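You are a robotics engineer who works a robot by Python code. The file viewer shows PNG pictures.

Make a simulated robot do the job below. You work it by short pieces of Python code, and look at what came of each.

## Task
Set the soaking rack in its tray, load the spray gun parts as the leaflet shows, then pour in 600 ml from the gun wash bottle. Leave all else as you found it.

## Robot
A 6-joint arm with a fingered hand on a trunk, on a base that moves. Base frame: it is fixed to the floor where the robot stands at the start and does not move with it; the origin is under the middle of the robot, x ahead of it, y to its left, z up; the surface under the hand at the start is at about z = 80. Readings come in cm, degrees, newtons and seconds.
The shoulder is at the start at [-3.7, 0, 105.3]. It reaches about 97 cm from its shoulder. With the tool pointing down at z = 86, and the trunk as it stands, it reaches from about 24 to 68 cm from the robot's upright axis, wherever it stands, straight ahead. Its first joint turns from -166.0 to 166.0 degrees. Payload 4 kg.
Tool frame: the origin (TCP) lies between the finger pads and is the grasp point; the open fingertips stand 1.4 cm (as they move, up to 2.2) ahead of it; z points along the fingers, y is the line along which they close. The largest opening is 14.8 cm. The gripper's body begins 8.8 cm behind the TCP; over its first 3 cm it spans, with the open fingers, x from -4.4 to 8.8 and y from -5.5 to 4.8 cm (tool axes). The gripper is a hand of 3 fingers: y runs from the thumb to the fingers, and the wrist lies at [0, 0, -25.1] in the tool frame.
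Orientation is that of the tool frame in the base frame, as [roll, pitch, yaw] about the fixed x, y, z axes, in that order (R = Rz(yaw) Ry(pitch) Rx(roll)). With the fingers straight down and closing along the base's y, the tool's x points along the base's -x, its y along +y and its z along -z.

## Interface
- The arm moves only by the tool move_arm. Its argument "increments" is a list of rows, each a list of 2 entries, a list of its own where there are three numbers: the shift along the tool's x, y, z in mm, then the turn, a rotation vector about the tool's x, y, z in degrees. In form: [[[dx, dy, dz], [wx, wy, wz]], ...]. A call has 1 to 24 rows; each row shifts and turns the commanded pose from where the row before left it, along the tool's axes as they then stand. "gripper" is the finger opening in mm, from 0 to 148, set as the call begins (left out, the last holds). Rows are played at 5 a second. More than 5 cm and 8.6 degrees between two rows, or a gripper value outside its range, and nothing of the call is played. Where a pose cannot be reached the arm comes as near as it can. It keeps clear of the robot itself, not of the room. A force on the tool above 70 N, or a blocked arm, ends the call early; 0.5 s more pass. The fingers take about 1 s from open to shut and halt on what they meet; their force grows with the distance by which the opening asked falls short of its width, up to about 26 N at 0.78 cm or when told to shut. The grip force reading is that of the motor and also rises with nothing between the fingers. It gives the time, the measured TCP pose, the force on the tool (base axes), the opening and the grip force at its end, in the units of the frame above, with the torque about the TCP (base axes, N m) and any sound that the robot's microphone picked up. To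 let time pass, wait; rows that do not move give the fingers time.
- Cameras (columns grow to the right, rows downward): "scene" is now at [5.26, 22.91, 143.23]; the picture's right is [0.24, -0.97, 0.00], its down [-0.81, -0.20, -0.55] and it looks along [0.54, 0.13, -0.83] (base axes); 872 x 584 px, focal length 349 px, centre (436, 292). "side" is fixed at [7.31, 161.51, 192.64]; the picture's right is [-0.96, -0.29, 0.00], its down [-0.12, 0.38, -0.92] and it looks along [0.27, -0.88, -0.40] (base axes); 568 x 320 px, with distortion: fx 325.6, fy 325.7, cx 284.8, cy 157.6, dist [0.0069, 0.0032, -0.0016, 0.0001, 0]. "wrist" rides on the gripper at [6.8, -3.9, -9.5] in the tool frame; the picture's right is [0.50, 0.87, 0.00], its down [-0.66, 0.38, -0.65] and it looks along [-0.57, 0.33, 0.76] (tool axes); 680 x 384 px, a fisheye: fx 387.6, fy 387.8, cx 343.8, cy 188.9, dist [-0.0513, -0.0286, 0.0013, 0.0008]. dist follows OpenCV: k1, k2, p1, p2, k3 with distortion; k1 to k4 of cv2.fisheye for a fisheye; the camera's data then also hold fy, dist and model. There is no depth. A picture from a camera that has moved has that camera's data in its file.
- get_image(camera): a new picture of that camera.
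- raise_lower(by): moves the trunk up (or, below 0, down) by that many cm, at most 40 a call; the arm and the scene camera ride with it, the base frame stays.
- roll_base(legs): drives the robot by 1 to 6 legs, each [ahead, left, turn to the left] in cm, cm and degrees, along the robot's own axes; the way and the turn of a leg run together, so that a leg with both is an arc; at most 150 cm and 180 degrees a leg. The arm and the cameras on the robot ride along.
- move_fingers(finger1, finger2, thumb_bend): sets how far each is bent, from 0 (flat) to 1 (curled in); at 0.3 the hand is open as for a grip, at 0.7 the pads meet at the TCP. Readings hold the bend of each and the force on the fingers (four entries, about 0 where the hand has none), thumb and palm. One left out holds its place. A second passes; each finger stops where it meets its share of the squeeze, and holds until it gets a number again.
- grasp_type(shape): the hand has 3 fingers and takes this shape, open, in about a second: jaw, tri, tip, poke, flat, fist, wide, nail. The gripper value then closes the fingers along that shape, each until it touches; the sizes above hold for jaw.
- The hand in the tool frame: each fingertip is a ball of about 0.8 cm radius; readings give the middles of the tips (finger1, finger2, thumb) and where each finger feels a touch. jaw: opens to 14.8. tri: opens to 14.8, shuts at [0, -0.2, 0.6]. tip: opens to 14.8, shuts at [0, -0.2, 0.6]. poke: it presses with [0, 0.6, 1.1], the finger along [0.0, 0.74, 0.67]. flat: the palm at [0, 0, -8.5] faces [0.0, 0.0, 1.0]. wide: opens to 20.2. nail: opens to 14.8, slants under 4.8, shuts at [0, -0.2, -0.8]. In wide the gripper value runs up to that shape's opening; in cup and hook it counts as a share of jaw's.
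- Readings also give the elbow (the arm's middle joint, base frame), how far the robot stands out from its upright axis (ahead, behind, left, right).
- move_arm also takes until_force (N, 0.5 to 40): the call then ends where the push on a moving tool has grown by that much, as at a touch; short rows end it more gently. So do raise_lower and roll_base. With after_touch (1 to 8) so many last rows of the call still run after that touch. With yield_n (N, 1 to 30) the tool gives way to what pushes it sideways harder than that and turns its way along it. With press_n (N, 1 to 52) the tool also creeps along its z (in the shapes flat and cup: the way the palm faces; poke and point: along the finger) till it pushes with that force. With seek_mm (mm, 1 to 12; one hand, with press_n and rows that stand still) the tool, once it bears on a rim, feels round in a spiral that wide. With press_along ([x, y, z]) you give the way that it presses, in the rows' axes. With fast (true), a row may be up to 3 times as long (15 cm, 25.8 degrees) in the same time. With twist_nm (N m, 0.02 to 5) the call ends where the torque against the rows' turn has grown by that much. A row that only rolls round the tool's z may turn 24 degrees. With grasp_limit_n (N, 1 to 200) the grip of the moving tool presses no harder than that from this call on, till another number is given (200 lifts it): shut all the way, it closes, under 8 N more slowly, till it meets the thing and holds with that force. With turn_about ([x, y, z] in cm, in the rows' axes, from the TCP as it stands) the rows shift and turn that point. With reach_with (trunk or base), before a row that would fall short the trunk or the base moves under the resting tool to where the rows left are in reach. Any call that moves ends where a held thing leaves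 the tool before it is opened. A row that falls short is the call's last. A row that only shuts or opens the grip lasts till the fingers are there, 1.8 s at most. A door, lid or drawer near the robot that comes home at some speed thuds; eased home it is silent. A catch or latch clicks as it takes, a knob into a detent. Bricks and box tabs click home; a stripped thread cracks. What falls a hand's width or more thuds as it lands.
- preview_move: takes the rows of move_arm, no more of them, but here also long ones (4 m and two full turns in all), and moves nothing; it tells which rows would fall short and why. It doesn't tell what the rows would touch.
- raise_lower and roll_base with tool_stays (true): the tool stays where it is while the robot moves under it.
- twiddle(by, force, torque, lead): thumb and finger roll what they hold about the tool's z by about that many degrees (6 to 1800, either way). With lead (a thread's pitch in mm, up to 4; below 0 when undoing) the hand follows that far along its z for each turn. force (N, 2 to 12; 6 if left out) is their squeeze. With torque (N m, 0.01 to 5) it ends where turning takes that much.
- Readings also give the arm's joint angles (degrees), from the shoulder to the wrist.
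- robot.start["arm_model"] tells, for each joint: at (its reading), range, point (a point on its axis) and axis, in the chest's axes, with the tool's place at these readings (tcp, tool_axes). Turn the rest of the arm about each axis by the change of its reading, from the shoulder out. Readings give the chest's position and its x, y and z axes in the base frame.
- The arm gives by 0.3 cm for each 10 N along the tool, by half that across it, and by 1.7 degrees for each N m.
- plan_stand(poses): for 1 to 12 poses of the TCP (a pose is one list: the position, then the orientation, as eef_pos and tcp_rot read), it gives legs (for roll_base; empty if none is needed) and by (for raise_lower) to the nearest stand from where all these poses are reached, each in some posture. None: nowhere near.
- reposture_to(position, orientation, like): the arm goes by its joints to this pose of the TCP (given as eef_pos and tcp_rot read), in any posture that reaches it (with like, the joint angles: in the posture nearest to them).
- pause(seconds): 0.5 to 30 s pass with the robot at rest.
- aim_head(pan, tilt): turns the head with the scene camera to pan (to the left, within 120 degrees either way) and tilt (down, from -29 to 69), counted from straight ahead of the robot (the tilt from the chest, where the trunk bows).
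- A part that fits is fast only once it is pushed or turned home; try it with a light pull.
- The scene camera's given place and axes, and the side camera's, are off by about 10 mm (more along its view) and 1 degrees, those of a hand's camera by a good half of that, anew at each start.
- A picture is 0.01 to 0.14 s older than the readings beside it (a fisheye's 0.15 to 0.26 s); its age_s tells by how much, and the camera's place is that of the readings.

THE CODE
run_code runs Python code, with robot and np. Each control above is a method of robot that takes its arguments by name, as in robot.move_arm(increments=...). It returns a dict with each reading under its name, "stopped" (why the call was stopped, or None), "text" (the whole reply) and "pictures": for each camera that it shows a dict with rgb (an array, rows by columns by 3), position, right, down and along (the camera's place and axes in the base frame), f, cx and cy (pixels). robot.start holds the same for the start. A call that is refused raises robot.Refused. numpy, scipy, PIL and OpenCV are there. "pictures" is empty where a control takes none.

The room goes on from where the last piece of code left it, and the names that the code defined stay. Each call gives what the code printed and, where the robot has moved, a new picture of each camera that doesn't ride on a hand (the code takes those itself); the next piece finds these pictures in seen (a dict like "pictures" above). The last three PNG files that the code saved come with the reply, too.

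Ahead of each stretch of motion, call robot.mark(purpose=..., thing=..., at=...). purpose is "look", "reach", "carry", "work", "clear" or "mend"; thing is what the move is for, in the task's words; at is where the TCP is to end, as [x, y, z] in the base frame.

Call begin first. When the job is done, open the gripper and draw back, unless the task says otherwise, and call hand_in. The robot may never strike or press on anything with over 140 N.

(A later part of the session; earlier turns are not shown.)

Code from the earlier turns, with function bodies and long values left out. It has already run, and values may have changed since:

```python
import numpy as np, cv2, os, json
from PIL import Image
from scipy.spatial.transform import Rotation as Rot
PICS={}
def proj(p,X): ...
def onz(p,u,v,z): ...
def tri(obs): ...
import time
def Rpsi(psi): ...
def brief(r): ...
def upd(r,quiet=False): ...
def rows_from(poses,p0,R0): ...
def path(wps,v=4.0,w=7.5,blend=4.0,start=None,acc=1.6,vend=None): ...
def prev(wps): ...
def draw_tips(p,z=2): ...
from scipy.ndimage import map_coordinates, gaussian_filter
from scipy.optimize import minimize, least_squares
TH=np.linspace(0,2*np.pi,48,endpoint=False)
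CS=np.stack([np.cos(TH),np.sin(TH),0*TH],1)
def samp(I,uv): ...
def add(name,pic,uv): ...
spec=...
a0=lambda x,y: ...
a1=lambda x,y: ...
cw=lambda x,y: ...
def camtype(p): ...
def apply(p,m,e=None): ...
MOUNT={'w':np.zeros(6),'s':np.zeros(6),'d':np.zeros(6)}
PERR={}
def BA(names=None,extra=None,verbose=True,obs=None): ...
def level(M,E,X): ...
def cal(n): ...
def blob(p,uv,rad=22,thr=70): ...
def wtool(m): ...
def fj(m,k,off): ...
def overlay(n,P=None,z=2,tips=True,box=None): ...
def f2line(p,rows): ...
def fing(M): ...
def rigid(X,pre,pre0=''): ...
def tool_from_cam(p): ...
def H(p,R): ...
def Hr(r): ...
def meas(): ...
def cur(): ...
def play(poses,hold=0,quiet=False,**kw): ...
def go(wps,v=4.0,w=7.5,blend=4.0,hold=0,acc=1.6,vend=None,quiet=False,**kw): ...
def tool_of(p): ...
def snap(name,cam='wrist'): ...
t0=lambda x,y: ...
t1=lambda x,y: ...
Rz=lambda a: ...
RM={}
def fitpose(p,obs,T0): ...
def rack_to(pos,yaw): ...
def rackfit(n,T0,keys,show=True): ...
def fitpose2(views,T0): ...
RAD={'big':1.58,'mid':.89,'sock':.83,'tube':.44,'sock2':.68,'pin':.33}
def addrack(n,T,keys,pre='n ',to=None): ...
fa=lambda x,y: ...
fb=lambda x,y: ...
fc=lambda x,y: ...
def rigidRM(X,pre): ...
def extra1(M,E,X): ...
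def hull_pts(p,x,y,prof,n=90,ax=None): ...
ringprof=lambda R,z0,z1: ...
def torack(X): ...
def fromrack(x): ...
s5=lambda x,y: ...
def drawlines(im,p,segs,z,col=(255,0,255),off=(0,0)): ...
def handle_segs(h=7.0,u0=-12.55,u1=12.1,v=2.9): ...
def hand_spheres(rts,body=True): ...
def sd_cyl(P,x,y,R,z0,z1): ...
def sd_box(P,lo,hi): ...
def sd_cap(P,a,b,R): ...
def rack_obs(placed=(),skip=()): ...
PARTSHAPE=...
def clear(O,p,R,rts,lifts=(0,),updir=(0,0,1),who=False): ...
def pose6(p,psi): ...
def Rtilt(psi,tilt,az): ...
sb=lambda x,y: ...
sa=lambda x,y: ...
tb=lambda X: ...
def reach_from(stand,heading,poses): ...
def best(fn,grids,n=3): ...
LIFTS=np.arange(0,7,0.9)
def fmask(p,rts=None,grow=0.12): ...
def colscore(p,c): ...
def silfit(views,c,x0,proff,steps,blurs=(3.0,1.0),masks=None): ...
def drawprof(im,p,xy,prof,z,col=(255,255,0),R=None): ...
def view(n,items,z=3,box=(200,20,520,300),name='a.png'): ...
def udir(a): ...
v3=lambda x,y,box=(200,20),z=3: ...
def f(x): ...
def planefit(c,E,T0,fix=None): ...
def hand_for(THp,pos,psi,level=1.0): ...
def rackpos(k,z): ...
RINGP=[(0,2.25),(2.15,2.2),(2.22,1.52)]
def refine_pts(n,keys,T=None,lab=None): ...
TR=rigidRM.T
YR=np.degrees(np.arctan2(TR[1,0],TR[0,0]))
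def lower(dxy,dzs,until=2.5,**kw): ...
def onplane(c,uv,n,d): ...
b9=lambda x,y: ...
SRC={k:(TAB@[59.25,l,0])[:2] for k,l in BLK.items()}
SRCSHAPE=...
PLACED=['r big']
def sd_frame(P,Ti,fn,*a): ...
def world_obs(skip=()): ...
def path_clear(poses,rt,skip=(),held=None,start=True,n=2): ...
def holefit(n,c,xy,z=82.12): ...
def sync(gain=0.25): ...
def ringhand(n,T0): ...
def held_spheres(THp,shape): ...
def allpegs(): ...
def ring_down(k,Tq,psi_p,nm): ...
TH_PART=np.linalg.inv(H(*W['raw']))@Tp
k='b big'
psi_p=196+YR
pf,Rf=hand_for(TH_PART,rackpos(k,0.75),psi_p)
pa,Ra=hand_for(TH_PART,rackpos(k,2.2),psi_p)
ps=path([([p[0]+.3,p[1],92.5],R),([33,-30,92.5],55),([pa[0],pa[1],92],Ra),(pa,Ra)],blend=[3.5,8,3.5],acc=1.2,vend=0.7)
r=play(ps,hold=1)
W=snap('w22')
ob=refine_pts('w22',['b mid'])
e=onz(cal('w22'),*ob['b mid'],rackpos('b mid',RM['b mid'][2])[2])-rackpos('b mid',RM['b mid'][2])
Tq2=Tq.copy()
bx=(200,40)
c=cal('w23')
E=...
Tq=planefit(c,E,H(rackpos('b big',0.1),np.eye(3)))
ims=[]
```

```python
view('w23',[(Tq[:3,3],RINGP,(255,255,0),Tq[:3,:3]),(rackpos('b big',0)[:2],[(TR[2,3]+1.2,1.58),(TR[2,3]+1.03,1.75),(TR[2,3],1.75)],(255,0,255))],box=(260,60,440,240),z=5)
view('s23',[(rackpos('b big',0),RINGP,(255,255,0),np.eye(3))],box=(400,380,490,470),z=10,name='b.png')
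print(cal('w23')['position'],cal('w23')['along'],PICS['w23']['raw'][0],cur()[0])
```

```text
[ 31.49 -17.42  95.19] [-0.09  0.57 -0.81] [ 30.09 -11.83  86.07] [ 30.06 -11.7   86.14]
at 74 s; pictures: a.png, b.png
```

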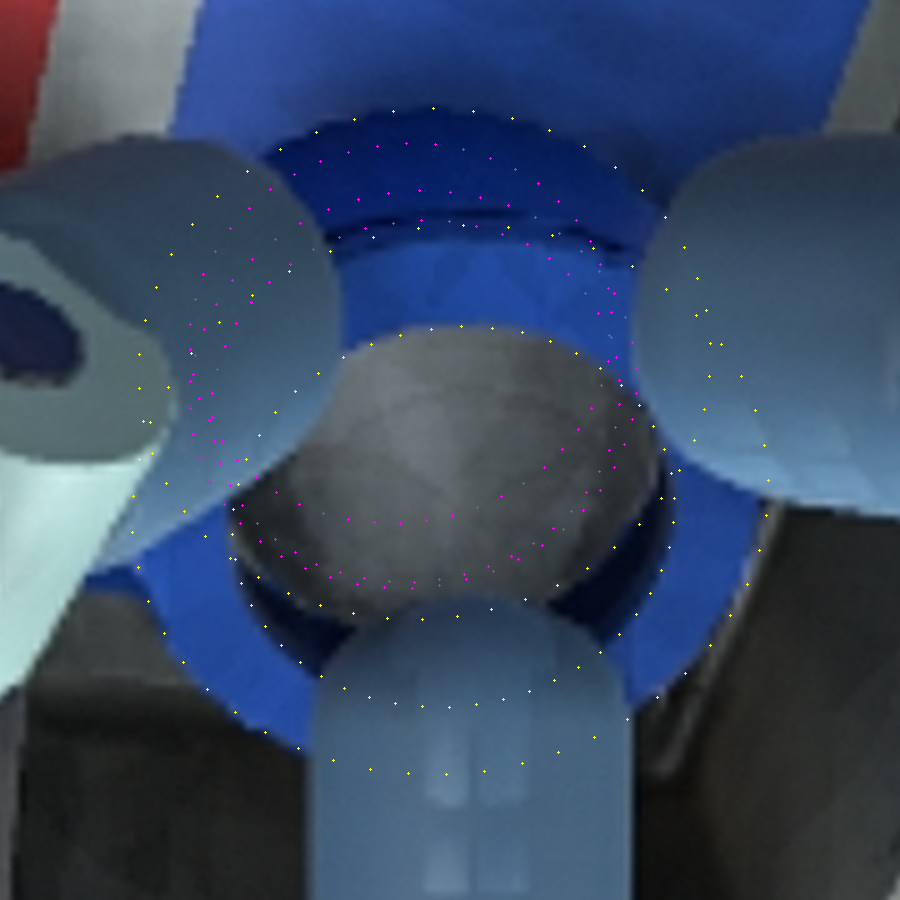

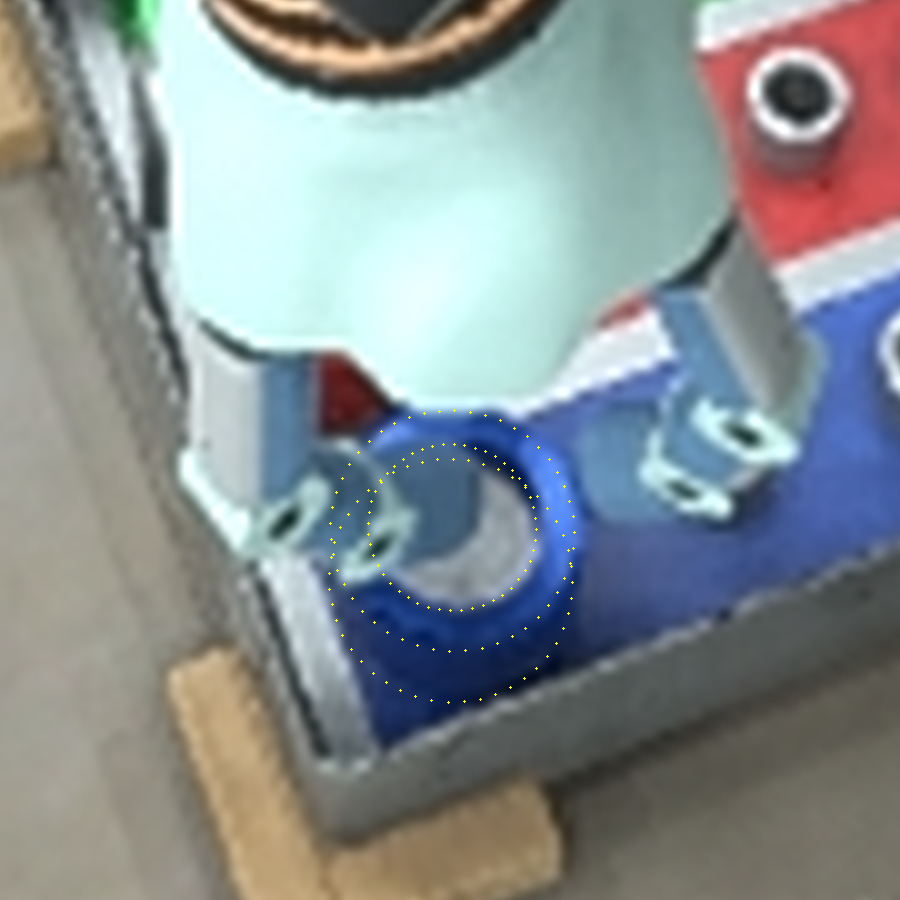

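```python
capprof=lambda R,z0,z1:[(z0,R),(z1,R)]
for c,k,vs in [('g','g mid',['s9','scene0','w1','scene1','w5']),('r','r mid',['s9','scene0','scene1']),('b','b mid',['w8','w9','scene1'])]:
    PICS['w5']['raw']=tool_from_cam(PICS['w5'])
    V=[cal(v) for v in vs]; x,sc=silfit(V,c,[*SRC[k],1.42],lambda x:capprof(x[2],80.3,81.9),[.3,.3,.1],masks=[np.ones(p['rgb'].shape[:2]) for p in V]); print(k,x,sc)
def horn(n,X,s_px,tips,z=83.3):
    p_=cal(n); u=proj(p_,[*X,81.5]); s_=p_['f']/np.linalg.norm(np.array([*X,81.5])-p_['position'])*3; out=[]
    for q in tips:
        q=np.array(q,float)%300
        if n[0]=='w': q=300-q
        out.append(u-s_+q/300*2*s_-.5)
    return p_,out
for k,obs in {'g mid':[('s9',[(120,25),(132,115)]),('scene0',[(513,15),(493,103)]),('wrist0',[(803,42),(738,90)]),('w1',[(1112,52),(1062,92)])],'r mid':[('s9',[(210,335),(103,385)])],'b mid':[('w8',[(740,332),(822,395)]),('w9',[(1035,345),(1110,410)])]}.items():
    hs=[horn(n,SRC[k],0,t) for n,t in obs]
    if k=='g mid': A=[tri([(p_,*o[i]) for p_,o in hs])[0] for i in range(2)]; print(A)
    for p_,o in hs:
        A=[onz(p_,*o[i],83.3) for i in range(2)]; d=A[0]-A[1]; print(k,(A[0]+A[1])/2,np.linalg.norm(d),np.degrees(np.arctan2(d[1],d[0])))
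PARTSHAPE['mid']=[(1.7,0,.4),(1.45,0,3.5)]
for k,placed in [('r mid',[]),('g mid',[]),('r mid',['g mid','b mid']),('g mid',['r mid']),('b mid',['r mid'])]:
    O=rack_obs(PLACED+placed,skip=[k])
    print(k,placed,[(a,clear(O,np.array([RM[k][0],RM[k][1],2.3]),Rpsi(a),2.45,LIFTS)) for a in range(0,120,10)])
```

```text
g mid [76.43  2.59  0.33] 0.129
r mid [ 51.03 -31.7    1.62] 0.18
b mid [ 51.66 -51.09   1.46] 0.135
[array([78.16,  1.35, 83.24]), array([75.65,  1.81, 83.38])]
g mid [76.94  1.55 83.3 ] 2.4274349915141094 -13.892640308015622
g mid [77.06  1.52 83.3 ] 2.412874324358554 -8.207712337169088
g mid [76.85  1.58 83.3 ] 2.246116056005369 -13.7064447271066
g mid [76.78  1.62 83.3 ] 2.447075101516301 -10.041651702437889
r mid [ 51.19 -31.63  83.3 ] 2.556376014041233 -94.07779614687031
b mid [ 51.64 -51.19  83.3 ] 2.337091537085297 0.8687329731664284
b mid [ 51.47 -50.86  83.3 ] 2.204328505091838 3.1932631092674058
r mid [] [(0, -0.38), (10, -0.28), (20, 0.0), (30, -0.06), (40, -0.45), (50, -0.68), (60, -0.74), (70, -0.68), (80, -0.45), (90, -0.06), (100, 0.09), (110, -0.18)]
g mid [] [(0, -1.09), (10, -0.84), (20, -0.38), (30, -0.06), (40, -0.45), (50, -0.84), (60, -1.09), (70, -1.2), (80, -1.18), (90, -1.23), (100, -1.18), (110, -1.2)]
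r mid ['g mid', 'b mid'] [(0, -0.38), (10, -0.28), (20, 0.0), (30, -0.06), (40, -0.45), (50, -0.68), (60, -0.74), (70, -0.68), (80, -0.45), (90, -0.59), (100, -0.41), (110, -0.18)]
g mid ['r mid'] [(0, -1.09), (10, -0.84), (20, -0.38), (30, -0.06), (40, -0.45), (50, -0.84), (60, -1.09), (70, -1.2), (80, -1.18), (90, -1.23), (100, -1.18), (110, -1.2)]
b mid ['r mid'] [(0, -0.55), (10, -0.8), (20, -0.95), (30, -0.96), (40, -0.95), (50, -0.8), (60, -0.74), (70, -0.68), (80, -0.45), (90, -0.59), (100, -0.41), (110, -0.69)]
at 74 s; pictures: none, as the robot has not moved
```

```python
SRC.update({'g mid':np.array([76.9,1.57]),'r mid':np.array([51.15,-31.65]),'b mid':np.array([51.55,-51.0])})
def grip_pose(xy,ztip,R,rt):
    """tool pose whose three tips centre on the vertical axis at xy, mean tip height ztip"""
    c=R@np.array([0,0,.5]); return np.array([xy[0]-c[0],xy[1]-c[1],ztip-c[2]]),R
def near_obs(O,xy,rad=11):
    out={}
    for k,o in O.items():
        Pq=np.array([[xy[0],xy[1],z] for z in (1,4,7,12)],float)
        if o[0](Pq,*o[1:]).min()<rad: out[k]=o
    return out
for k,placed in [('g mid',[]),('r mid',['g mid']),('b mid',['r mid']),('b mid',[]),('r mid',['g mid','b mid'])]:
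    O=near_obs(rack_obs(PLACED+placed,skip=[k]),RM[k],8)
    fn=lambda a,tl,az,zt=2.4:clear(O,*grip_pose(RM[k],zt,Rtilt(a,tl,az),2.3),2.3,LIFTS,who=True)
    print(k,placed,best(fn,[range(0,360,5),(0,),(0,)],3))
    print('    tilt',best(fn,[range(0,360,10),(9,),range(0,360,45)],4))
```

```text
g mid [] [((0.46, 'wall+v', 'th'), (265, 0, 0)), ((0.31, 'part g big 0', 'th'), (270, 0, 0)), ((0.25, 'wall+v', 'th'), (260, 0, 0))]
    tilt [((0.44, 'g sock', 'f1'), (260, 9, 270)), ((0.42, 'part g big 0', 'f1'), (30, 9, 315)), ((0.42, 'part g big 0', 'f2'), (150, 9, 0)), ((0.42, 'part g big 0', 'f2'), (150, 9, 315))]
r mid ['g mid'] [((0.48, 'part r big 0', 'th'), (265, 0, 0)), ((0.42, 'part r big 0', 'f1'), (25, 0, 0)), ((0.42, 'part r big 0', 'f2'), (145, 0, 0))]
    tilt [((0.57, 'r sock', 'f1'), (260, 9, 225)), ((0.55, 'part r big 0', 'f1'), (20, 9, 225)), ((0.55, 'part r big 0', 'f2'), (140, 9, 225)), ((0.55, 'part r big 0', 'th'), (260, 9, 180))]
b mid ['r mid'] [((0.24, 'part b big 0', 'f2'), (210, 0, 0)), ((0.23, 'wall-v', 'f2'), (215, 0, 0)), ((0.1, 'part r mid 1', 'f1'), (345, 0, 0))]
    tilt [((0.37, 'wall-v', 'f1'), (210, 9, 0)), ((0.21, 'part r mid 1', 'f2'), (90, 9, 315)), ((0.18, 'part b big 0', 'th'), (330, 9, 225)), ((0.17, 'b sock', 'f2'), (340, 9, 315))]
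b mid [] [((0.48, 'part b big 0', 'th'), (335, 0, 0)), ((0.38, 'b sock', 'f2'), (340, 0, 0)), ((0.31, 'part b big 0', 'th'), (330, 0, 0))]
    tilt [((0.56, 'wall-v', 'th'), (340, 9, 135)), ((0.44, 'b sock', 'f2'), (340, 9, 90)), ((0.42, 'part b big 0', 'f1'), (90, 9, 0)), ((0.42, 'part b big 0', 'f1'), (90, 9, 45))]
r mid ['g mid', 'b mid'] [((0.4, 'part b mid 1', 'th'), (25, 0, 0)), ((0.4, 'part g mid 1', 'th'), (215, 0, 0)), ((0.38, 'r sock', 'f2'), (20, 0, 0))]
    tilt [((0.46, 'r sock', 'f2'), (20, 9, 135)), ((0.46, 'r sock', 'f1'), (220, 9, 225)), ((0.45, 'part r big 0', 'f1'), (20, 9, 180)), ((0.45, 'part r big 0', 'f2'), (220, 9, 180))]
at 74 s; pictures: none, as the robot has not moved
```

```python
SRCSHAPE['mid']=[(1.7,79.9,80.3),(1.45,79.9,83.4)]
k='g mid'; DL=86.5
Ow=world_obs(skip=[k]); O=near_obs(rack_obs(PLACED,skip=[k]),RM[k],8)
for tl,az in [(5,165),(7,165),(9,160),(7,180),(10,150)]:
    for psi in (-45,-41):
        p_,R_=grip_pose(SRC[k],81.8,Rtilt(psi,tl,az),2.0)
        R2=Rz(DL-YR)@R_
        print(tl,az,psi,path_clear([(p_,R_),(p_+[-1,0.5,6],R_)],2.9,skip=[k],start=False,n=3),clear(O,*grip_pose(RM[k],2.4,R2,2.3),2.3,LIFTS,who=True),prev([(p_+[0,0,5],R_),(p_,R_)])[:70].replace('\n',' '))
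```

```text
5 165 -45 [(1.54, 'leaflet', 'palm', np.float64(0.0)), (1.55, 'table', 'th', np.float64(0.0)), (7.58, 'block', 'th', np.float64(0.0))] (0.27, 'wall+v', 'f2') would fall short: row 1, 2 (row 1: the arm is stretched; short by 3.7 
5 165 -41 [(1.56, 'leaflet', 'palm', np.float64(0.0)), (1.56, 'table', 'th', np.float64(0.0)), (7.48, 'wall', 'f2', np.float64(0.0))] (0.35, 'part g big 0', 'f2') would fall short: row 1, 2 (row 1: the arm is stretched; short by 3.7 
7 165 -45 [(1.46, 'table', 'th', np.float64(0.0)), (1.55, 'leaflet', 'palm', np.float64(0.0)), (7.37, 'block', 'th', np.float64(0.0))] (0.32, 'wall+v', 'f2') would fall short: row 1, 2 (row 1: the arm is stretched; short by 2.6 
7 165 -41 [(1.47, 'table', 'th', np.float64(0.0)), (1.57, 'leaflet', 'palm', np.float64(0.0)), (7.41, 'src b sock 1', 'cam', np.float64(0.0))] (0.39, 'part g big 0', 'f2') would fall short: row 1, 2 (row 1: the arm is stretched; short by 2.6 
9 160 -45 [(1.39, 'table', 'th', np.float64(0.0)), (1.7, 'leaflet', 'palm', np.float64(0.0)), (7.17, 'block', 'th', np.float64(0.0))] (0.38, 'wall+v', 'f2') would fall short: row 1, 2 (row 1: the arm is stretched; short by 1.9 
9 160 -41 [(1.41, 'table', 'th', np.float64(0.0)), (1.72, 'leaflet', 'palm', np.float64(0.0)), (7.05, 'src b sock 1', 'cam', np.float64(0.0))] (0.43, 'part g big 0', 'f2') would fall short: row 1, 2 (row 1: the arm is stretched; short by 1.9 
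7 180 -45 [(1.23, 'leaflet', 'palm', np.float64(0.0)), (1.42, 'table', 'th', np.float64(0.0)), (7.36, 'block', 'th', np.float64(0.0))] (0.24, 'wall+v', 'f2') would fall short: row 1, 2 (row 1: the arm is stretched; short by 2.5 
7 180 -41 [(1.25, 'leaflet', 'palm', np.float64(0.0)), (1.43, 'table', 'th', np.float64(0.0)), (7.4, 'src b sock 1', 'cam', np.float64(0.0))] (0.37, 'part g big 0', 'f2') would fall short: row 1, 2 (row 1: the arm is stretched; short by 2.4 
10 150 -45 [(1.41, 'table', 'th', np.float64(0.0)), (2.03, 'leaflet', 'palm', np.float64(0.0)), (7.09, 'can', 'cam', np.float64(0.43))] (0.45, 'g sock', 'th') would fall short: row 1, 2 (row 1: the arm is stretched; short by 1.9 
10 150 -41 [(1.44, 'table', 'th', np.float64(0.0)), (2.05, 'leaflet', 'palm', np.float64(0.0)), (6.98, 'src b sock 1', 'cam', np.float64(0.0))] (0.46, 'part g big 0', 'f2') would fall short: row 1, 2 (row 1: the arm is stretched; short by 1.9
at 74 s; pictures: scene, side
```

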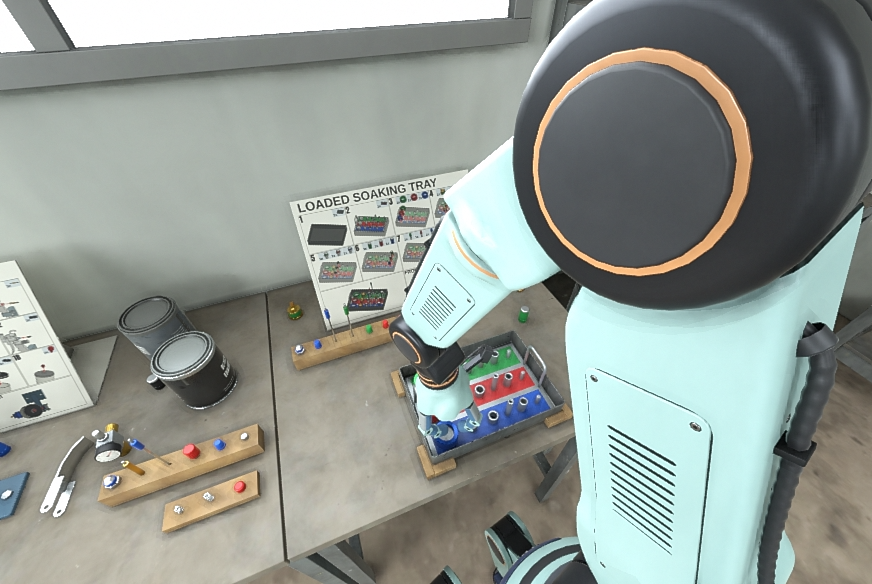

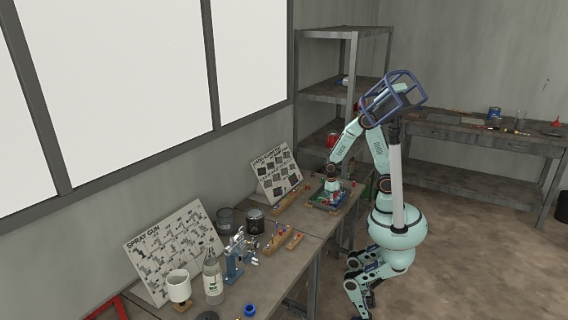

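```python
psi=-41; Rg=Rtilt(psi,5,160); pg,_=grip_pose(SRC[k],81.8,Rg,2.0)
print(reach_from([10.3,-9.0],0,[('pre',pg+[-0.3,0.2,5],Rg),('pick',pg,Rg),('place',*grip_pose(rackpos(k,0),83.3,Rz(DL)@Rg,2.3))]))
p,R=cur()
ps=path([([p[0]+.3,p[1],93],R),([45,-3,99],40),([60,5,99],0)],blend=[3.5,10],vend=2.0)
print(len(ps),path_clear(ps,3.1,n=3))
robot.mark(purpose='reach',thing='green air cap',at=pg.tolist())
r=play(ps,gripper=44)
r=upd(robot.roll_base(legs=[[6.2,0.4,0]])); print(r['robot x, y, heading']); time.sleep(.3); sync()
ps=path([(pg+[-2.2,1.5,12],Rg),(pg+[0,0,4.3],Rg)],blend=4,vend=0.8)
print(len(ps),path_clear(ps,3.1,n=3)); t_=robot.preview_move(increments=rows_from(ps,*cur()))['text']; print(t_[:100])
if t_.startswith('every') and path_clear(ps,3.1)[0][0]>0.5:
    r=play(ps,hold=2); W=snap('w24'); print(W['raw'][0],cur()[0],r['joint angles'])
    CAPP=[(0,1.7),(0.35,1.7),(0.4,1.45),(2.0,1.45),(2.3,1.4)]
    view('w24',[(np.array([*SRC[k],79.9]),CAPP,(255,0,255),np.eye(3))],z=4,box=(250,60,470,260))
```

```text
['pre: ok', 'pick: ok', 'place: ok']
16 [(1.74, 'wall-u', 'f2', np.float64(0.0)), (2.04, 'wall-v', 'f1', np.float64(0.0)), (2.33, 'h-12_3', 'f2', np.float64(0.02))]
t 77.9 p [60.01, 4.6, 99.13] psi 0.1 zax [-0.002, 0.001, -1.0] F [0.3, 0.0, 0.8] T [0.01, -0.02, -0.01] w 4.4 g 0.1 ff [0.0, 0.1, 0.0]   ["joints allow a turn about the tool's z of: [210.0, -120.0]"]
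t 79.4 p [66.19, 5.13, 99.19] psi -0.3 zax [0.001, 0.002, -1.0] F [-0.7, 0.2, -0.9] T [-0.03, -0.02, -0.03] w 4.4 g 0.0 ff [0.0, 0.0, 0.1]   
[10.3, -9.02, 0.1]
11 [(1.71, 'leaflet', 'palm', np.float64(0.95)), (2.05, 'src g mid 1', 'th', np.float64(0.95)), (4.8, 'src g mid 0', 'th', np.float64(0.95))]
every row is in reach
fingertips at the last pose, as now bent (base frame): [[77.5, 4.5, 85.9], [79
t 82.0 p [76.82, 1.43, 86.58] psi -41.1 zax [0.081, -0.027, -0.996] F [-0.4, -0.2, -0.6] T [-0.03, 0.0, 0.0] w 4.4 g 0.0 ff [0.0, 0.0, 0.0]   ['mean force: [0.31, 0.0, -0.21]', "joints allow a turn about the tool's z of: [180.0, -160.0]"]
[76.8   1.44 86.57] [76.86  1.58 86.6 ] [-9.6, 52.6, 0.0, 46.2, -4.4, 66.8, -8.0]
at 82 s; pictures: scene, side, a.png
```

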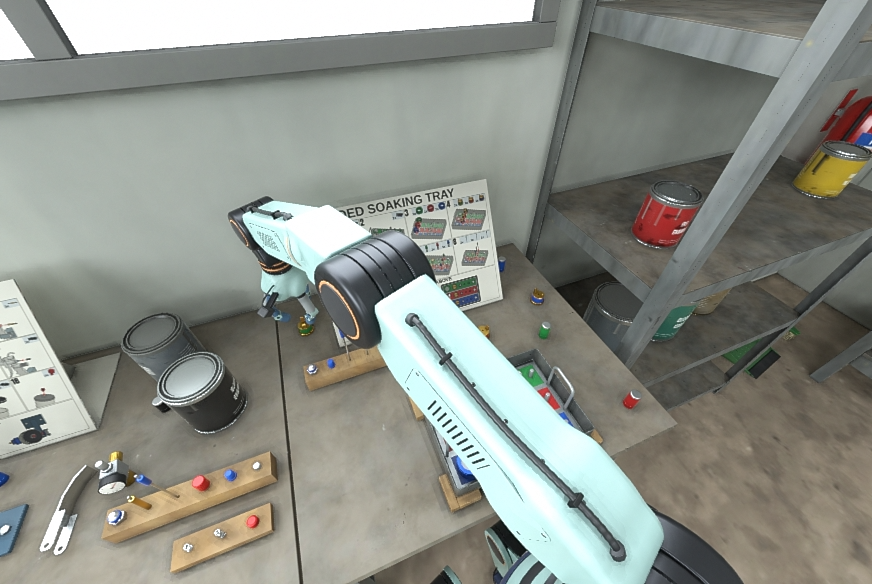

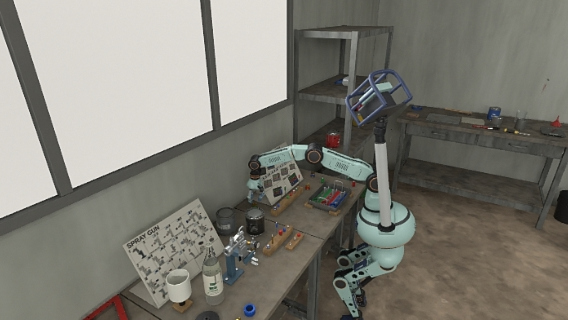

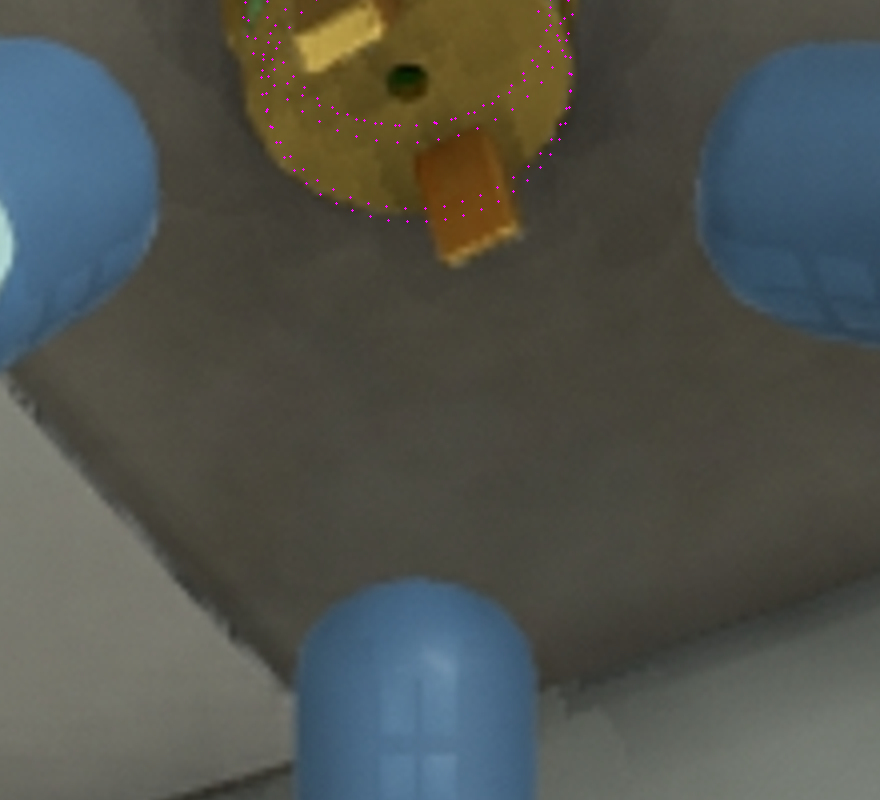

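```python
view('w24',[(np.array([*SRC[k],79.9]),CAPP,(255,0,255),np.eye(3))],z=7,box=(290,0,420,140))
```

```text
at 82 s; pictures: a.png
```

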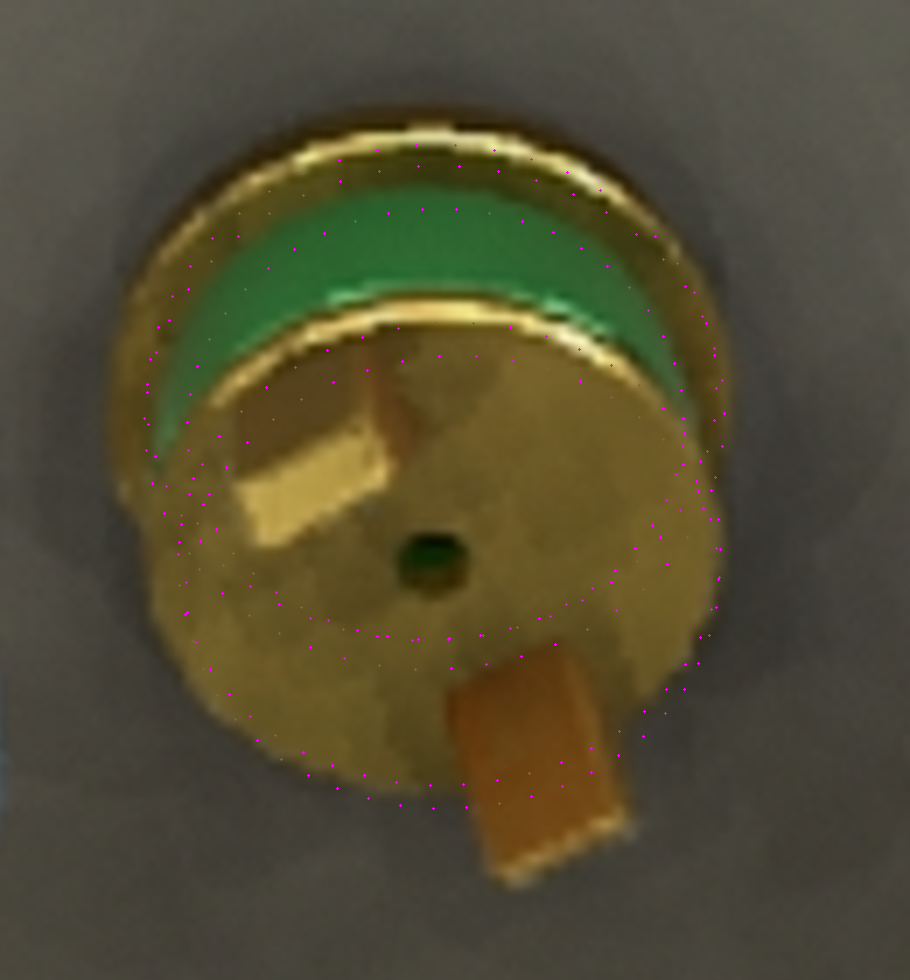

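```python
c=cal('w24'); q7=lambda x,y:v3(x,y,(290,0),7)
E={'top':[(440,297),(300,330),(215,400),(150,560),(160,630),(215,715),(300,770),(400,793),(460,790),(660,690),(710,610),(724,540),(640,382),(560,322)],'fl':[(430,105),(330,128),(200,200),(530,125),(640,195)],'flt':[(108,420),(733,390),(118,320),(718,300)],'band':[(435,186),(320,210),(540,210),(220,290),(630,290)]}
def f(x):
    res=[]
    for k_,z_,r_ in [('top',x[2],x[3]),('fl',79.92,x[4]),('flt',79.92+x[5],x[4]),('band',79.92+x[5],x[3])]:
        for q in E[k_]: X=onz(c,*q7(*q),z_); res.append(np.hypot(X[0]-x[0],X[1]-x[1])-r_)
    X=onz(c,*q7(433,565),x[2]); res+=list(2*(X[:2]-x[:2]))
    return res
o=least_squares(f,[76.9,1.57,82.2,1.5,1.8,0.3]); print(o.x,np.round(o.fun,2))
for z in (83.0,83.3):
    A=[onz(c,*q7(*q),z) for q in [(315,487),(566,850)]]; d=A[1]-A[0]; print((A[0]+A[1])/2,np.linalg.norm(d),np.degrees(np.arctan2(d[1],d[0])))
```

```text
[76.78  1.56 82.01  1.52  1.84  0.45] [ 0.05  0.03 -0.01 -0.01  0.    0.01  0.01 -0.   -0.02 -0.02 -0.    0.02 -0.02  0.03  0.04 -0.03 -0.04  0.02 -0.02 -0.03 -0.02  0.03  0.04  0.03 -0.01  0.02
 -0.06 -0.05  0.02 -0.05]
[76.87  1.5  83.  ] 2.54353242179591 -10.86330745451358
[76.71  1.61 83.3 ] 2.477404470064706 -10.863307454513578
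at 82 s; pictures: none, as the robot has not moved
```

```python
CAPP=[(0,1.84),(0.4,1.84),(0.4,1.52),(2.1,1.52),(2.1,0.18)]
PARTSHAPE['mid']=[(1.84,0,.42),(1.52,0,2.1),(1.45,2.1,3.25)]; SRCSHAPE['mid']=[(1.84,79.9,80.3),(1.52,79.9,82),(1.45,82,83.2)]
SRC[k]=np.array([76.78,1.56]); sync(); pg,_=grip_pose(SRC[k],81.58,Rg,2.1)
r=go([(pg+[0,0,2.5],Rg),(pg,Rg)],v=1.5,acc=0.8,vend=0.6,blend=0.5)
r=play([cur()],hold=2,gripper=0,grasp_limit_n=10); print(r['fingertips'])
W=snap('w25'); print(W['raw'][0],pg)
Tp=H([*SRC[k],79.9],np.eye(3))
view('w25',[(Tp[:3,3],CAPP,(255,0,255),Tp[:3,:3])],z=5,box=(270,70,450,260))
```

```text
t 83.3 p [76.83, 1.67, 81.88] psi -41.1 zax [0.081, -0.027, -0.996] F [-0.2, 1.1, 0.0] T [-0.01, -0.03, 0.04] w 4.4 g 0.0 ff [0.1, 0.0, 0.0]   ["joints allow a turn about the tool's z of: [180.0, -160.0]"]
t 84.7 p [76.83, 1.67, 81.89] psi -41.1 zax [0.081, -0.027, -0.996] F [-0.2, 1.1, 0.4] T [0.02, 0.01, 0.01] w 2.61 g 6.8 ff [6.9, 5.6, 0.0]   ['mean force: [-0.18, -0.2, 0.22]', 'touch: [[1.24, 0.78, 0.63], [-1.32, 0.83, 0.47], [-0.09, -1.53, 0.64]]', "joints allow a turn about the tool's z of: [180.0, -160.0]"]
[[1.72, 1.03, 0.58], [-1.82, 1.06, 0.48], [0.03, -2.04, 0.52]]
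[76.6   1.65 81.96] [76.74  1.57 82.08]
at 85 s; pictures: scene, side, a.png
```

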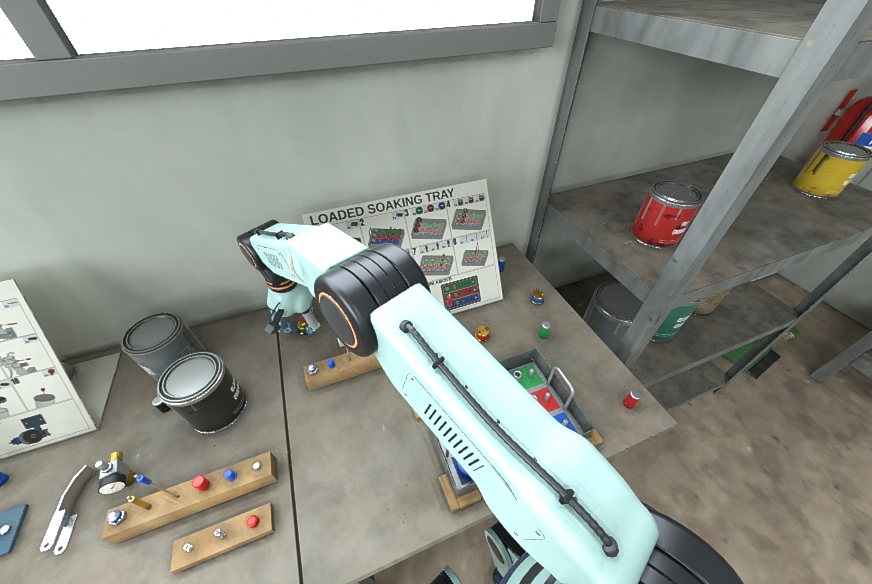

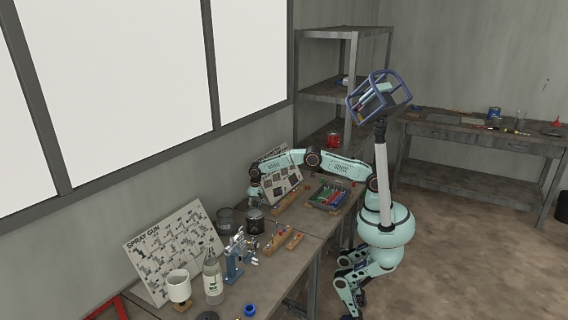

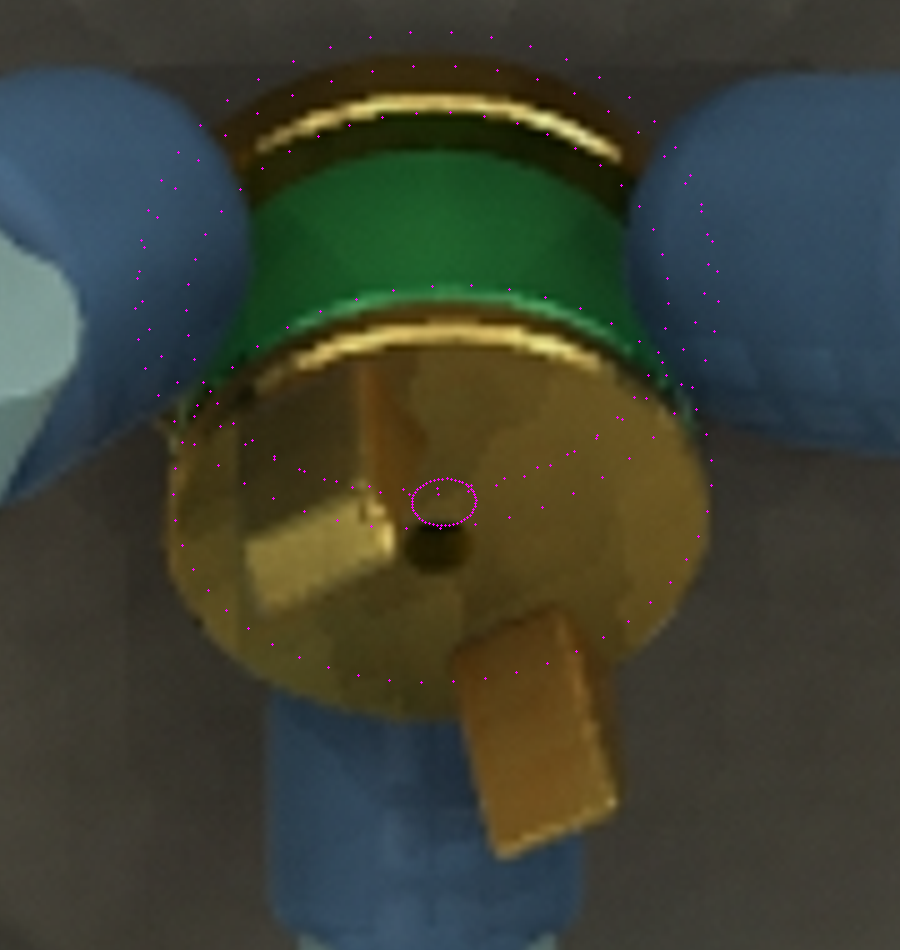

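```python
def wcam(p):
    q=wtool(MOUNT['w']); q['rgb']=p['rgb']; q['raw']=(np.zeros(3),np.eye(3)); q['fingertips']=p['fingertips']; return q
def touches(r):
    l=[x for x in r['text'].split('\n') if x.startswith('touch')]
    if not l: return []
    import re
    return [np.array([float(a) for a in m.split(',')]) for m in re.findall(r'\[([-\d.]+, [-\d.]+, [-\d.]+)\]',l[0])]
def inhand(n,circles,TH0,touch=(),Rg=None,ds=(0.12,0.05),wt=1.0,show=(270,70,450,260),z=4,prof=None,front=True,name='a.png'):
    """circles: (z,r,side) with side 0 all, -1 near arc, +1 far arc; pose fitted in the tool frame"""
    p=wcam(PICS[n]); I=gaussian_filter(np.sqrt(p['rgb'].astype(float))*16,(0.8,0.8,0))
    rts=[np.hypot(*f[:2]) for f in p['fingertips']]; S,Rr,L=hand_spheres(rts,body=False); m=np.ones(I.shape[:2],np.uint8)
    for s_,r_,l in zip(S,Rr,L):
        if l=='f2': continue
        d=s_-p['position']; d/=np.linalg.norm(d); a=np.cross(d,[0.3,0.2,1.]); a/=np.linalg.norm(a); b=np.cross(d,a)
        q=proj(p,s_+(r_-.05)*(np.outer(np.cos(TH[::3]),a)+np.outer(np.sin(TH[::3]),b)))
        if np.abs(q).max()<3000: cv2.fillConvexPoly(m,np.round(q).astype(np.int32),0)
    m=m.astype(float)
    def un(x): return TH0[:3,3]+x[:3]-(Rot.from_rotvec([x[3]*.3,x[4]*.3,0]).as_matrix()-np.eye(3))@([0,0,.5]-TH0[:3,3]),Rot.from_rotvec([x[3]*.3,x[4]*.3,0]).as_matrix()@TH0[:3,:3]
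    def f(x,d):
        t,R=un(x); tot=0;wsum=0; v=R.T@(t-p['position']); v[2]=0; v/=np.linalg.norm(v)
        for z_,r_,side in circles:
            a=proj(p,t+([0,0,z_]+max(r_-d,0)*CS)@R.T); b=proj(p,t+([0,0,z_]+(r_+d)*CS)@R.T); w_=np.ones(len(CS))*min(1,r_+.3)
            if z_<(R.T@([0,0,0.]-t))[2]: w_=w_*samp(m,a)*samp(m,b)
            if side: w_=w_*((CS@v)*side>-0.05)
            g=np.sqrt(sum((samp(I[...,i],a)-samp(I[...,i],b))**2 for i in range(3))); tot+=(w_*np.sqrt(g)).sum(); wsum+=w_.sum()
        pr=0
        if len(touch) and Rg:
            e=np.array([np.hypot(*(R.T@(q-t))[:2]) for q in touch]); pr=wt*4*((e-e.mean())**2).sum()
        return -tot/max(wsum,10)+pr+0.4*(x[3:]**2).sum()+0.2*(x[:3]**2).sum()
    x=np.zeros(5); cands=[]
    for z0 in (-0.25,0,0.25):
        x=np.array([0,0,z0,0,0.])
        for d in ds: o=minimize(f,x,args=(d,),method='Nelder-Mead',options={'initial_simplex':np.vstack([x,x+np.eye(5)*d]),'xatol':3e-3,'fatol':2e-3}); x=o.x
        cands.append((o.fun,x))
    sc,x=min(cands,key=lambda a:a[0]); t,R=un(x); ang=np.degrees(np.arccos(np.clip(R[:,2]@TH0[:3,2],-1,1)))
    print('in hand: origin',t,'axis',np.round(R[:,2],3).tolist(),'changed %.1f deg'%ang,'score %.2f'%-sc,'touch r',[round(float(np.hypot(*(R.T@(q-t))[:2])),2) for q in touch])
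    if show:
        im=np.array(Image.fromarray(p['rgb']).resize((680*z,384*z),Image.LANCZOS)); drawprof(im,p,t,prof or [c[:2] for c in circles],z,(255,0,255),R)
        Image.fromarray(im[show[1]*z:show[3]*z,show[0]*z:show[2]*z]).save(name)
    return H(t,R)
CAPC=[(0,1.82,-1),(0.42,1.52,-1),(2.1,1.52,0),(2.1,0.18,0)]
TH_PART=inhand('w25',CAPC,np.linalg.inv(H(pg,Rg))@Tp,touches(r),1.52)
```

```text
in hand: origin [-0.04 -0.02  1.72] axis [-0.061, 0.055, -0.997] changed 0.8 deg score 6.84 touch r [1.54, 1.43, 1.56]
at 85 s; pictures: a.png
```

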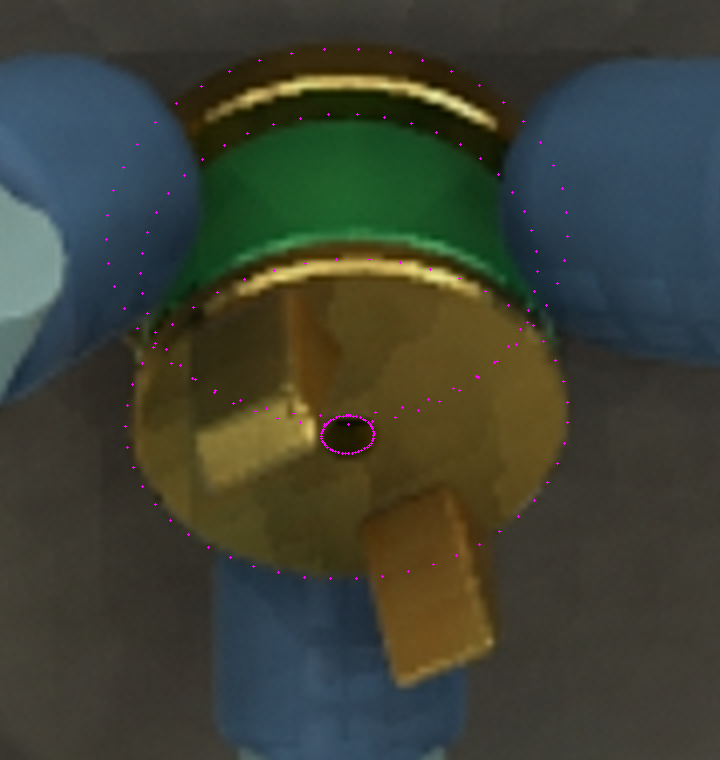

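```python
O=near_obs(rack_obs(PLACED,skip=[k]),RM[k],8)
for zb in (0.6,0.85): print(zb,[(a,clear(O,*hand_for(TH_PART,[RM[k][0],RM[k][1],zb],a),2.3,LIFTS)) for a in range(135,160,3)])
psi_p=147+YR
pf,Rf=hand_for(TH_PART,rackpos(k,0.8),psi_p); pa,Ra=hand_for(TH_PART,rackpos(k,2.5),psi_p)
p,R=cur()
ps=path([(p+[-.8,0.8,9],R),([68,8,97],-25),([55,2,98],5),([pa[0]+.5,pa[1]+.5,93],Ra),(pa,Ra)],blend=[4,6,8,4],acc=1.2,vend=0.7)
print(len(ps),path_clear(ps,2.1,skip=[k],held=held_spheres(TH_PART,PARTSHAPE['mid']),n=6))
print(robot.preview_move(increments=rows_from(ps+[(pf,Rf)],*cur())[:24])['text'][:150])
```

```text
0.6 [(135, -0.32), (138, -0.19), (141, -0.05), (144, 0.1), (147, 0.23), (150, 0.18), (153, 0.07), (156, -0.02), (159, -0.1)]
0.85 [(135, -0.21), (138, -0.09), (141, 0.03), (144, 0.17), (147, 0.31), (150, 0.27), (153, 0.18), (156, 0.09), (159, 0.01)]
21 [(1.01, 'wall+v', 'f2', np.float64(0.99)), (1.02, 'table', 'held', np.float64(0.0)), (1.31, 'g sock', 'th', np.float64(0.99)), (1.31, 'part g big 0', 'f2', np.float64(0.99)), (1.62, 'leaflet', 'palm', np.float64(0.0)), (2.24, 'plate', 'held', np.float64(0.99))]
every row is in reach
fingertips at the last pose, as now bent (base frame): [[37.9, -17.8, 82.7], [41.3, -16.9, 83.0], [40.2, -20.3, 82.6]]
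at 85 s; pictures: scene, side
```

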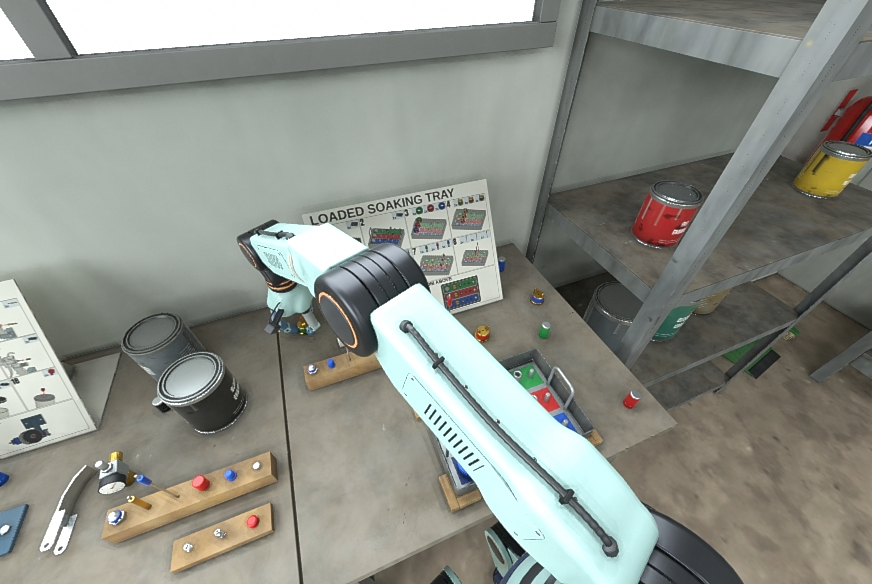

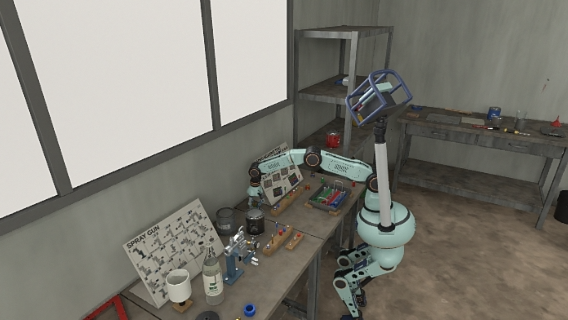

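```python
def rackshift(n,THp=None,shape=None,quiet=False):
    """returns the shift to add to the picture's tool position so that the rack model fits"""
    p=cal(n); I=gaussian_filter(np.sqrt(p['rgb'].astype(float).min(2))*16,0.7); m=1-fmask(p,grow=.1)
    def blot(Q):
        q=proj(p,Q)
        if np.abs(q).max()<4000: cv2.fillConvexPoly(m,cv2.convexHull(np.round(q).astype(np.int32)),0)
    if THp is not None:
        T=H(*p['raw'])@THp
        for R_,z0,z1 in shape: blot(np.concatenate([([0,0,z]+(R_+.15)*CS)@T[:3,:3].T+T[:3,3] for z in (z0,z1)]))
    for k in PLACED:
        for R_,z0,z1 in PARTSHAPE[k.split()[1]]: blot(np.concatenate([rackpos(k,z)+(R_+.1)*CS for z in (z0,z1)]))
    m=m.astype(float); m[:3]=0; m[-3:]=0; m[:,:3]=0; m[:,-3:]=0
    C=[]
    for k,v in RM.items():
        if k in PLACED: continue
        t=k.split()[1]; X=fromrack(v); dist=np.linalg.norm(X-p['position'])
        if (X-p['position'])@p['along']<0.5*dist: continue
        r_={'big':1.6,'mid':.92}.get(t,RAD[t]); w_=samp(m,proj(p,X+r_*CS))
        if w_.sum()>12: C.append((k,X,r_,spec[t][2],w_,dist))
    c0=p['raw'][0]
    def f(x,dd):
        tot=0; Rr=Rz(x[3]*2)
        for k,X,r_,kind,w_,dist in C:
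            Xs=c0+Rr@(X-c0)-x[:3]; d=max(dd,dist/p['f']*.9); g=lambda q:samp(I,proj(p,Xs+q*CS))
            if kind=='disc': v=g(r_-d)-g(r_+d)
            else: d=max(d*1.6,.13); v=g(r_)-0.5*(g(r_-d)+g(r_+d))
            tot+=(w_*np.sign(v)*(np.sqrt(np.abs(v)+4)-2)).sum()/48
        return -tot+3*(x[:2]**2).sum()+8*x[2]**2+4*x[3]**2
    x=np.zeros(4)
    for dd in (0.12,0.04): o=minimize(f,x,args=(dd,),method='Nelder-Mead',options={'initial_simplex':np.vstack([x,x+np.eye(4)*dd]),'xatol':3e-3,'fatol':2e-3}); x=o.x
    if not quiet: print('rack shift',x,'score %.1f'%-o.fun,[c[0] for c in C])
    PERR[n]=np.array([*x[:3],0,0,-x[3]*2]) + PERR.get(n,0)
    return x[:3]
def run(ps,rt,skip=(),held=None,minc=0.15,**kw):
    c=path_clear(ps,rt,skip=skip,held=held,n=2); print('rows',len(ps),'clear',[(a,b,d) for a,b,d,e in c])
    assert c[0][0]>minc,'too tight'
    st=cur()
    if len(ps)<=24:
        t_=robot.preview_move(increments=rows_from(ps,*st))['text']
    else:
        t_=robot.preview_move(increments=rows_from(ps[::-2][::-1],*st))['text']
    assert t_.startswith('every'),t_
    return play(ps,**kw)
robot.mark(purpose='carry',thing='green air cap',at=pf.tolist())
r=run(ps,2.1,skip=[k],held=held_spheres(TH_PART,PARTSHAPE['mid']),hold=2)
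W=snap('w26'); print(W['raw'][0],pa)
TH_PART=inhand('w26',CAPC,TH_PART,touches(r),1.52,show=None)
e=rackshift('w26',TH_PART,PARTSHAPE['mid']); Tq=H(W['raw'][0]+e,W['raw'][1])@TH_PART; print(torack(Tq[:3,3]),RM[k],Tq[:3,2])
view('w26',[(Tq[:3,3],CAPP,(255,255,0),Tq[:3,:3])]+allpegs(),z=2,box=(0,0,680,384))
```

```text
rows 21 clear [(1.01, 'wall+v', 'f2'), (1.02, 'table', 'held')]
t 89.4 p [39.82, -18.35, 84.99] psi 41.9 zax [0.043, 0.064, -0.997] F [-0.2, 0.3, -0.2] T [-0.03, 0.02, 0.0] w 2.51 g 10.3 ff [8.9, 8.7, 0.0]   ['mean force: [0.37, 0.23, -0.57]', 'touch: [[1.22, 0.81, 0.52], [-1.34, 0.78, 0.47], [-0.1, -1.38, 0.66]]', "joints allow a turn about the tool's z of: [310.0, -30.0]"]
[ 39.83 -18.38  85.06] [ 39.8  -18.68  85.09]
in hand: origin [-0.16  0.08  1.71] axis [-0.036, 0.039, -0.999] changed 1.7 deg score 9.25 touch r [1.57, 1.31, 1.51]
rack shift [-0.03 -0.   -0.23  0.01] score 8.0 ['r mid', 'g sock']
[-4.72  5.78  2.26] [-4.29  5.81  1.4 ] [-0.02 -0.02  1.  ]
at 89 s; pictures: scene, side, a.png
```

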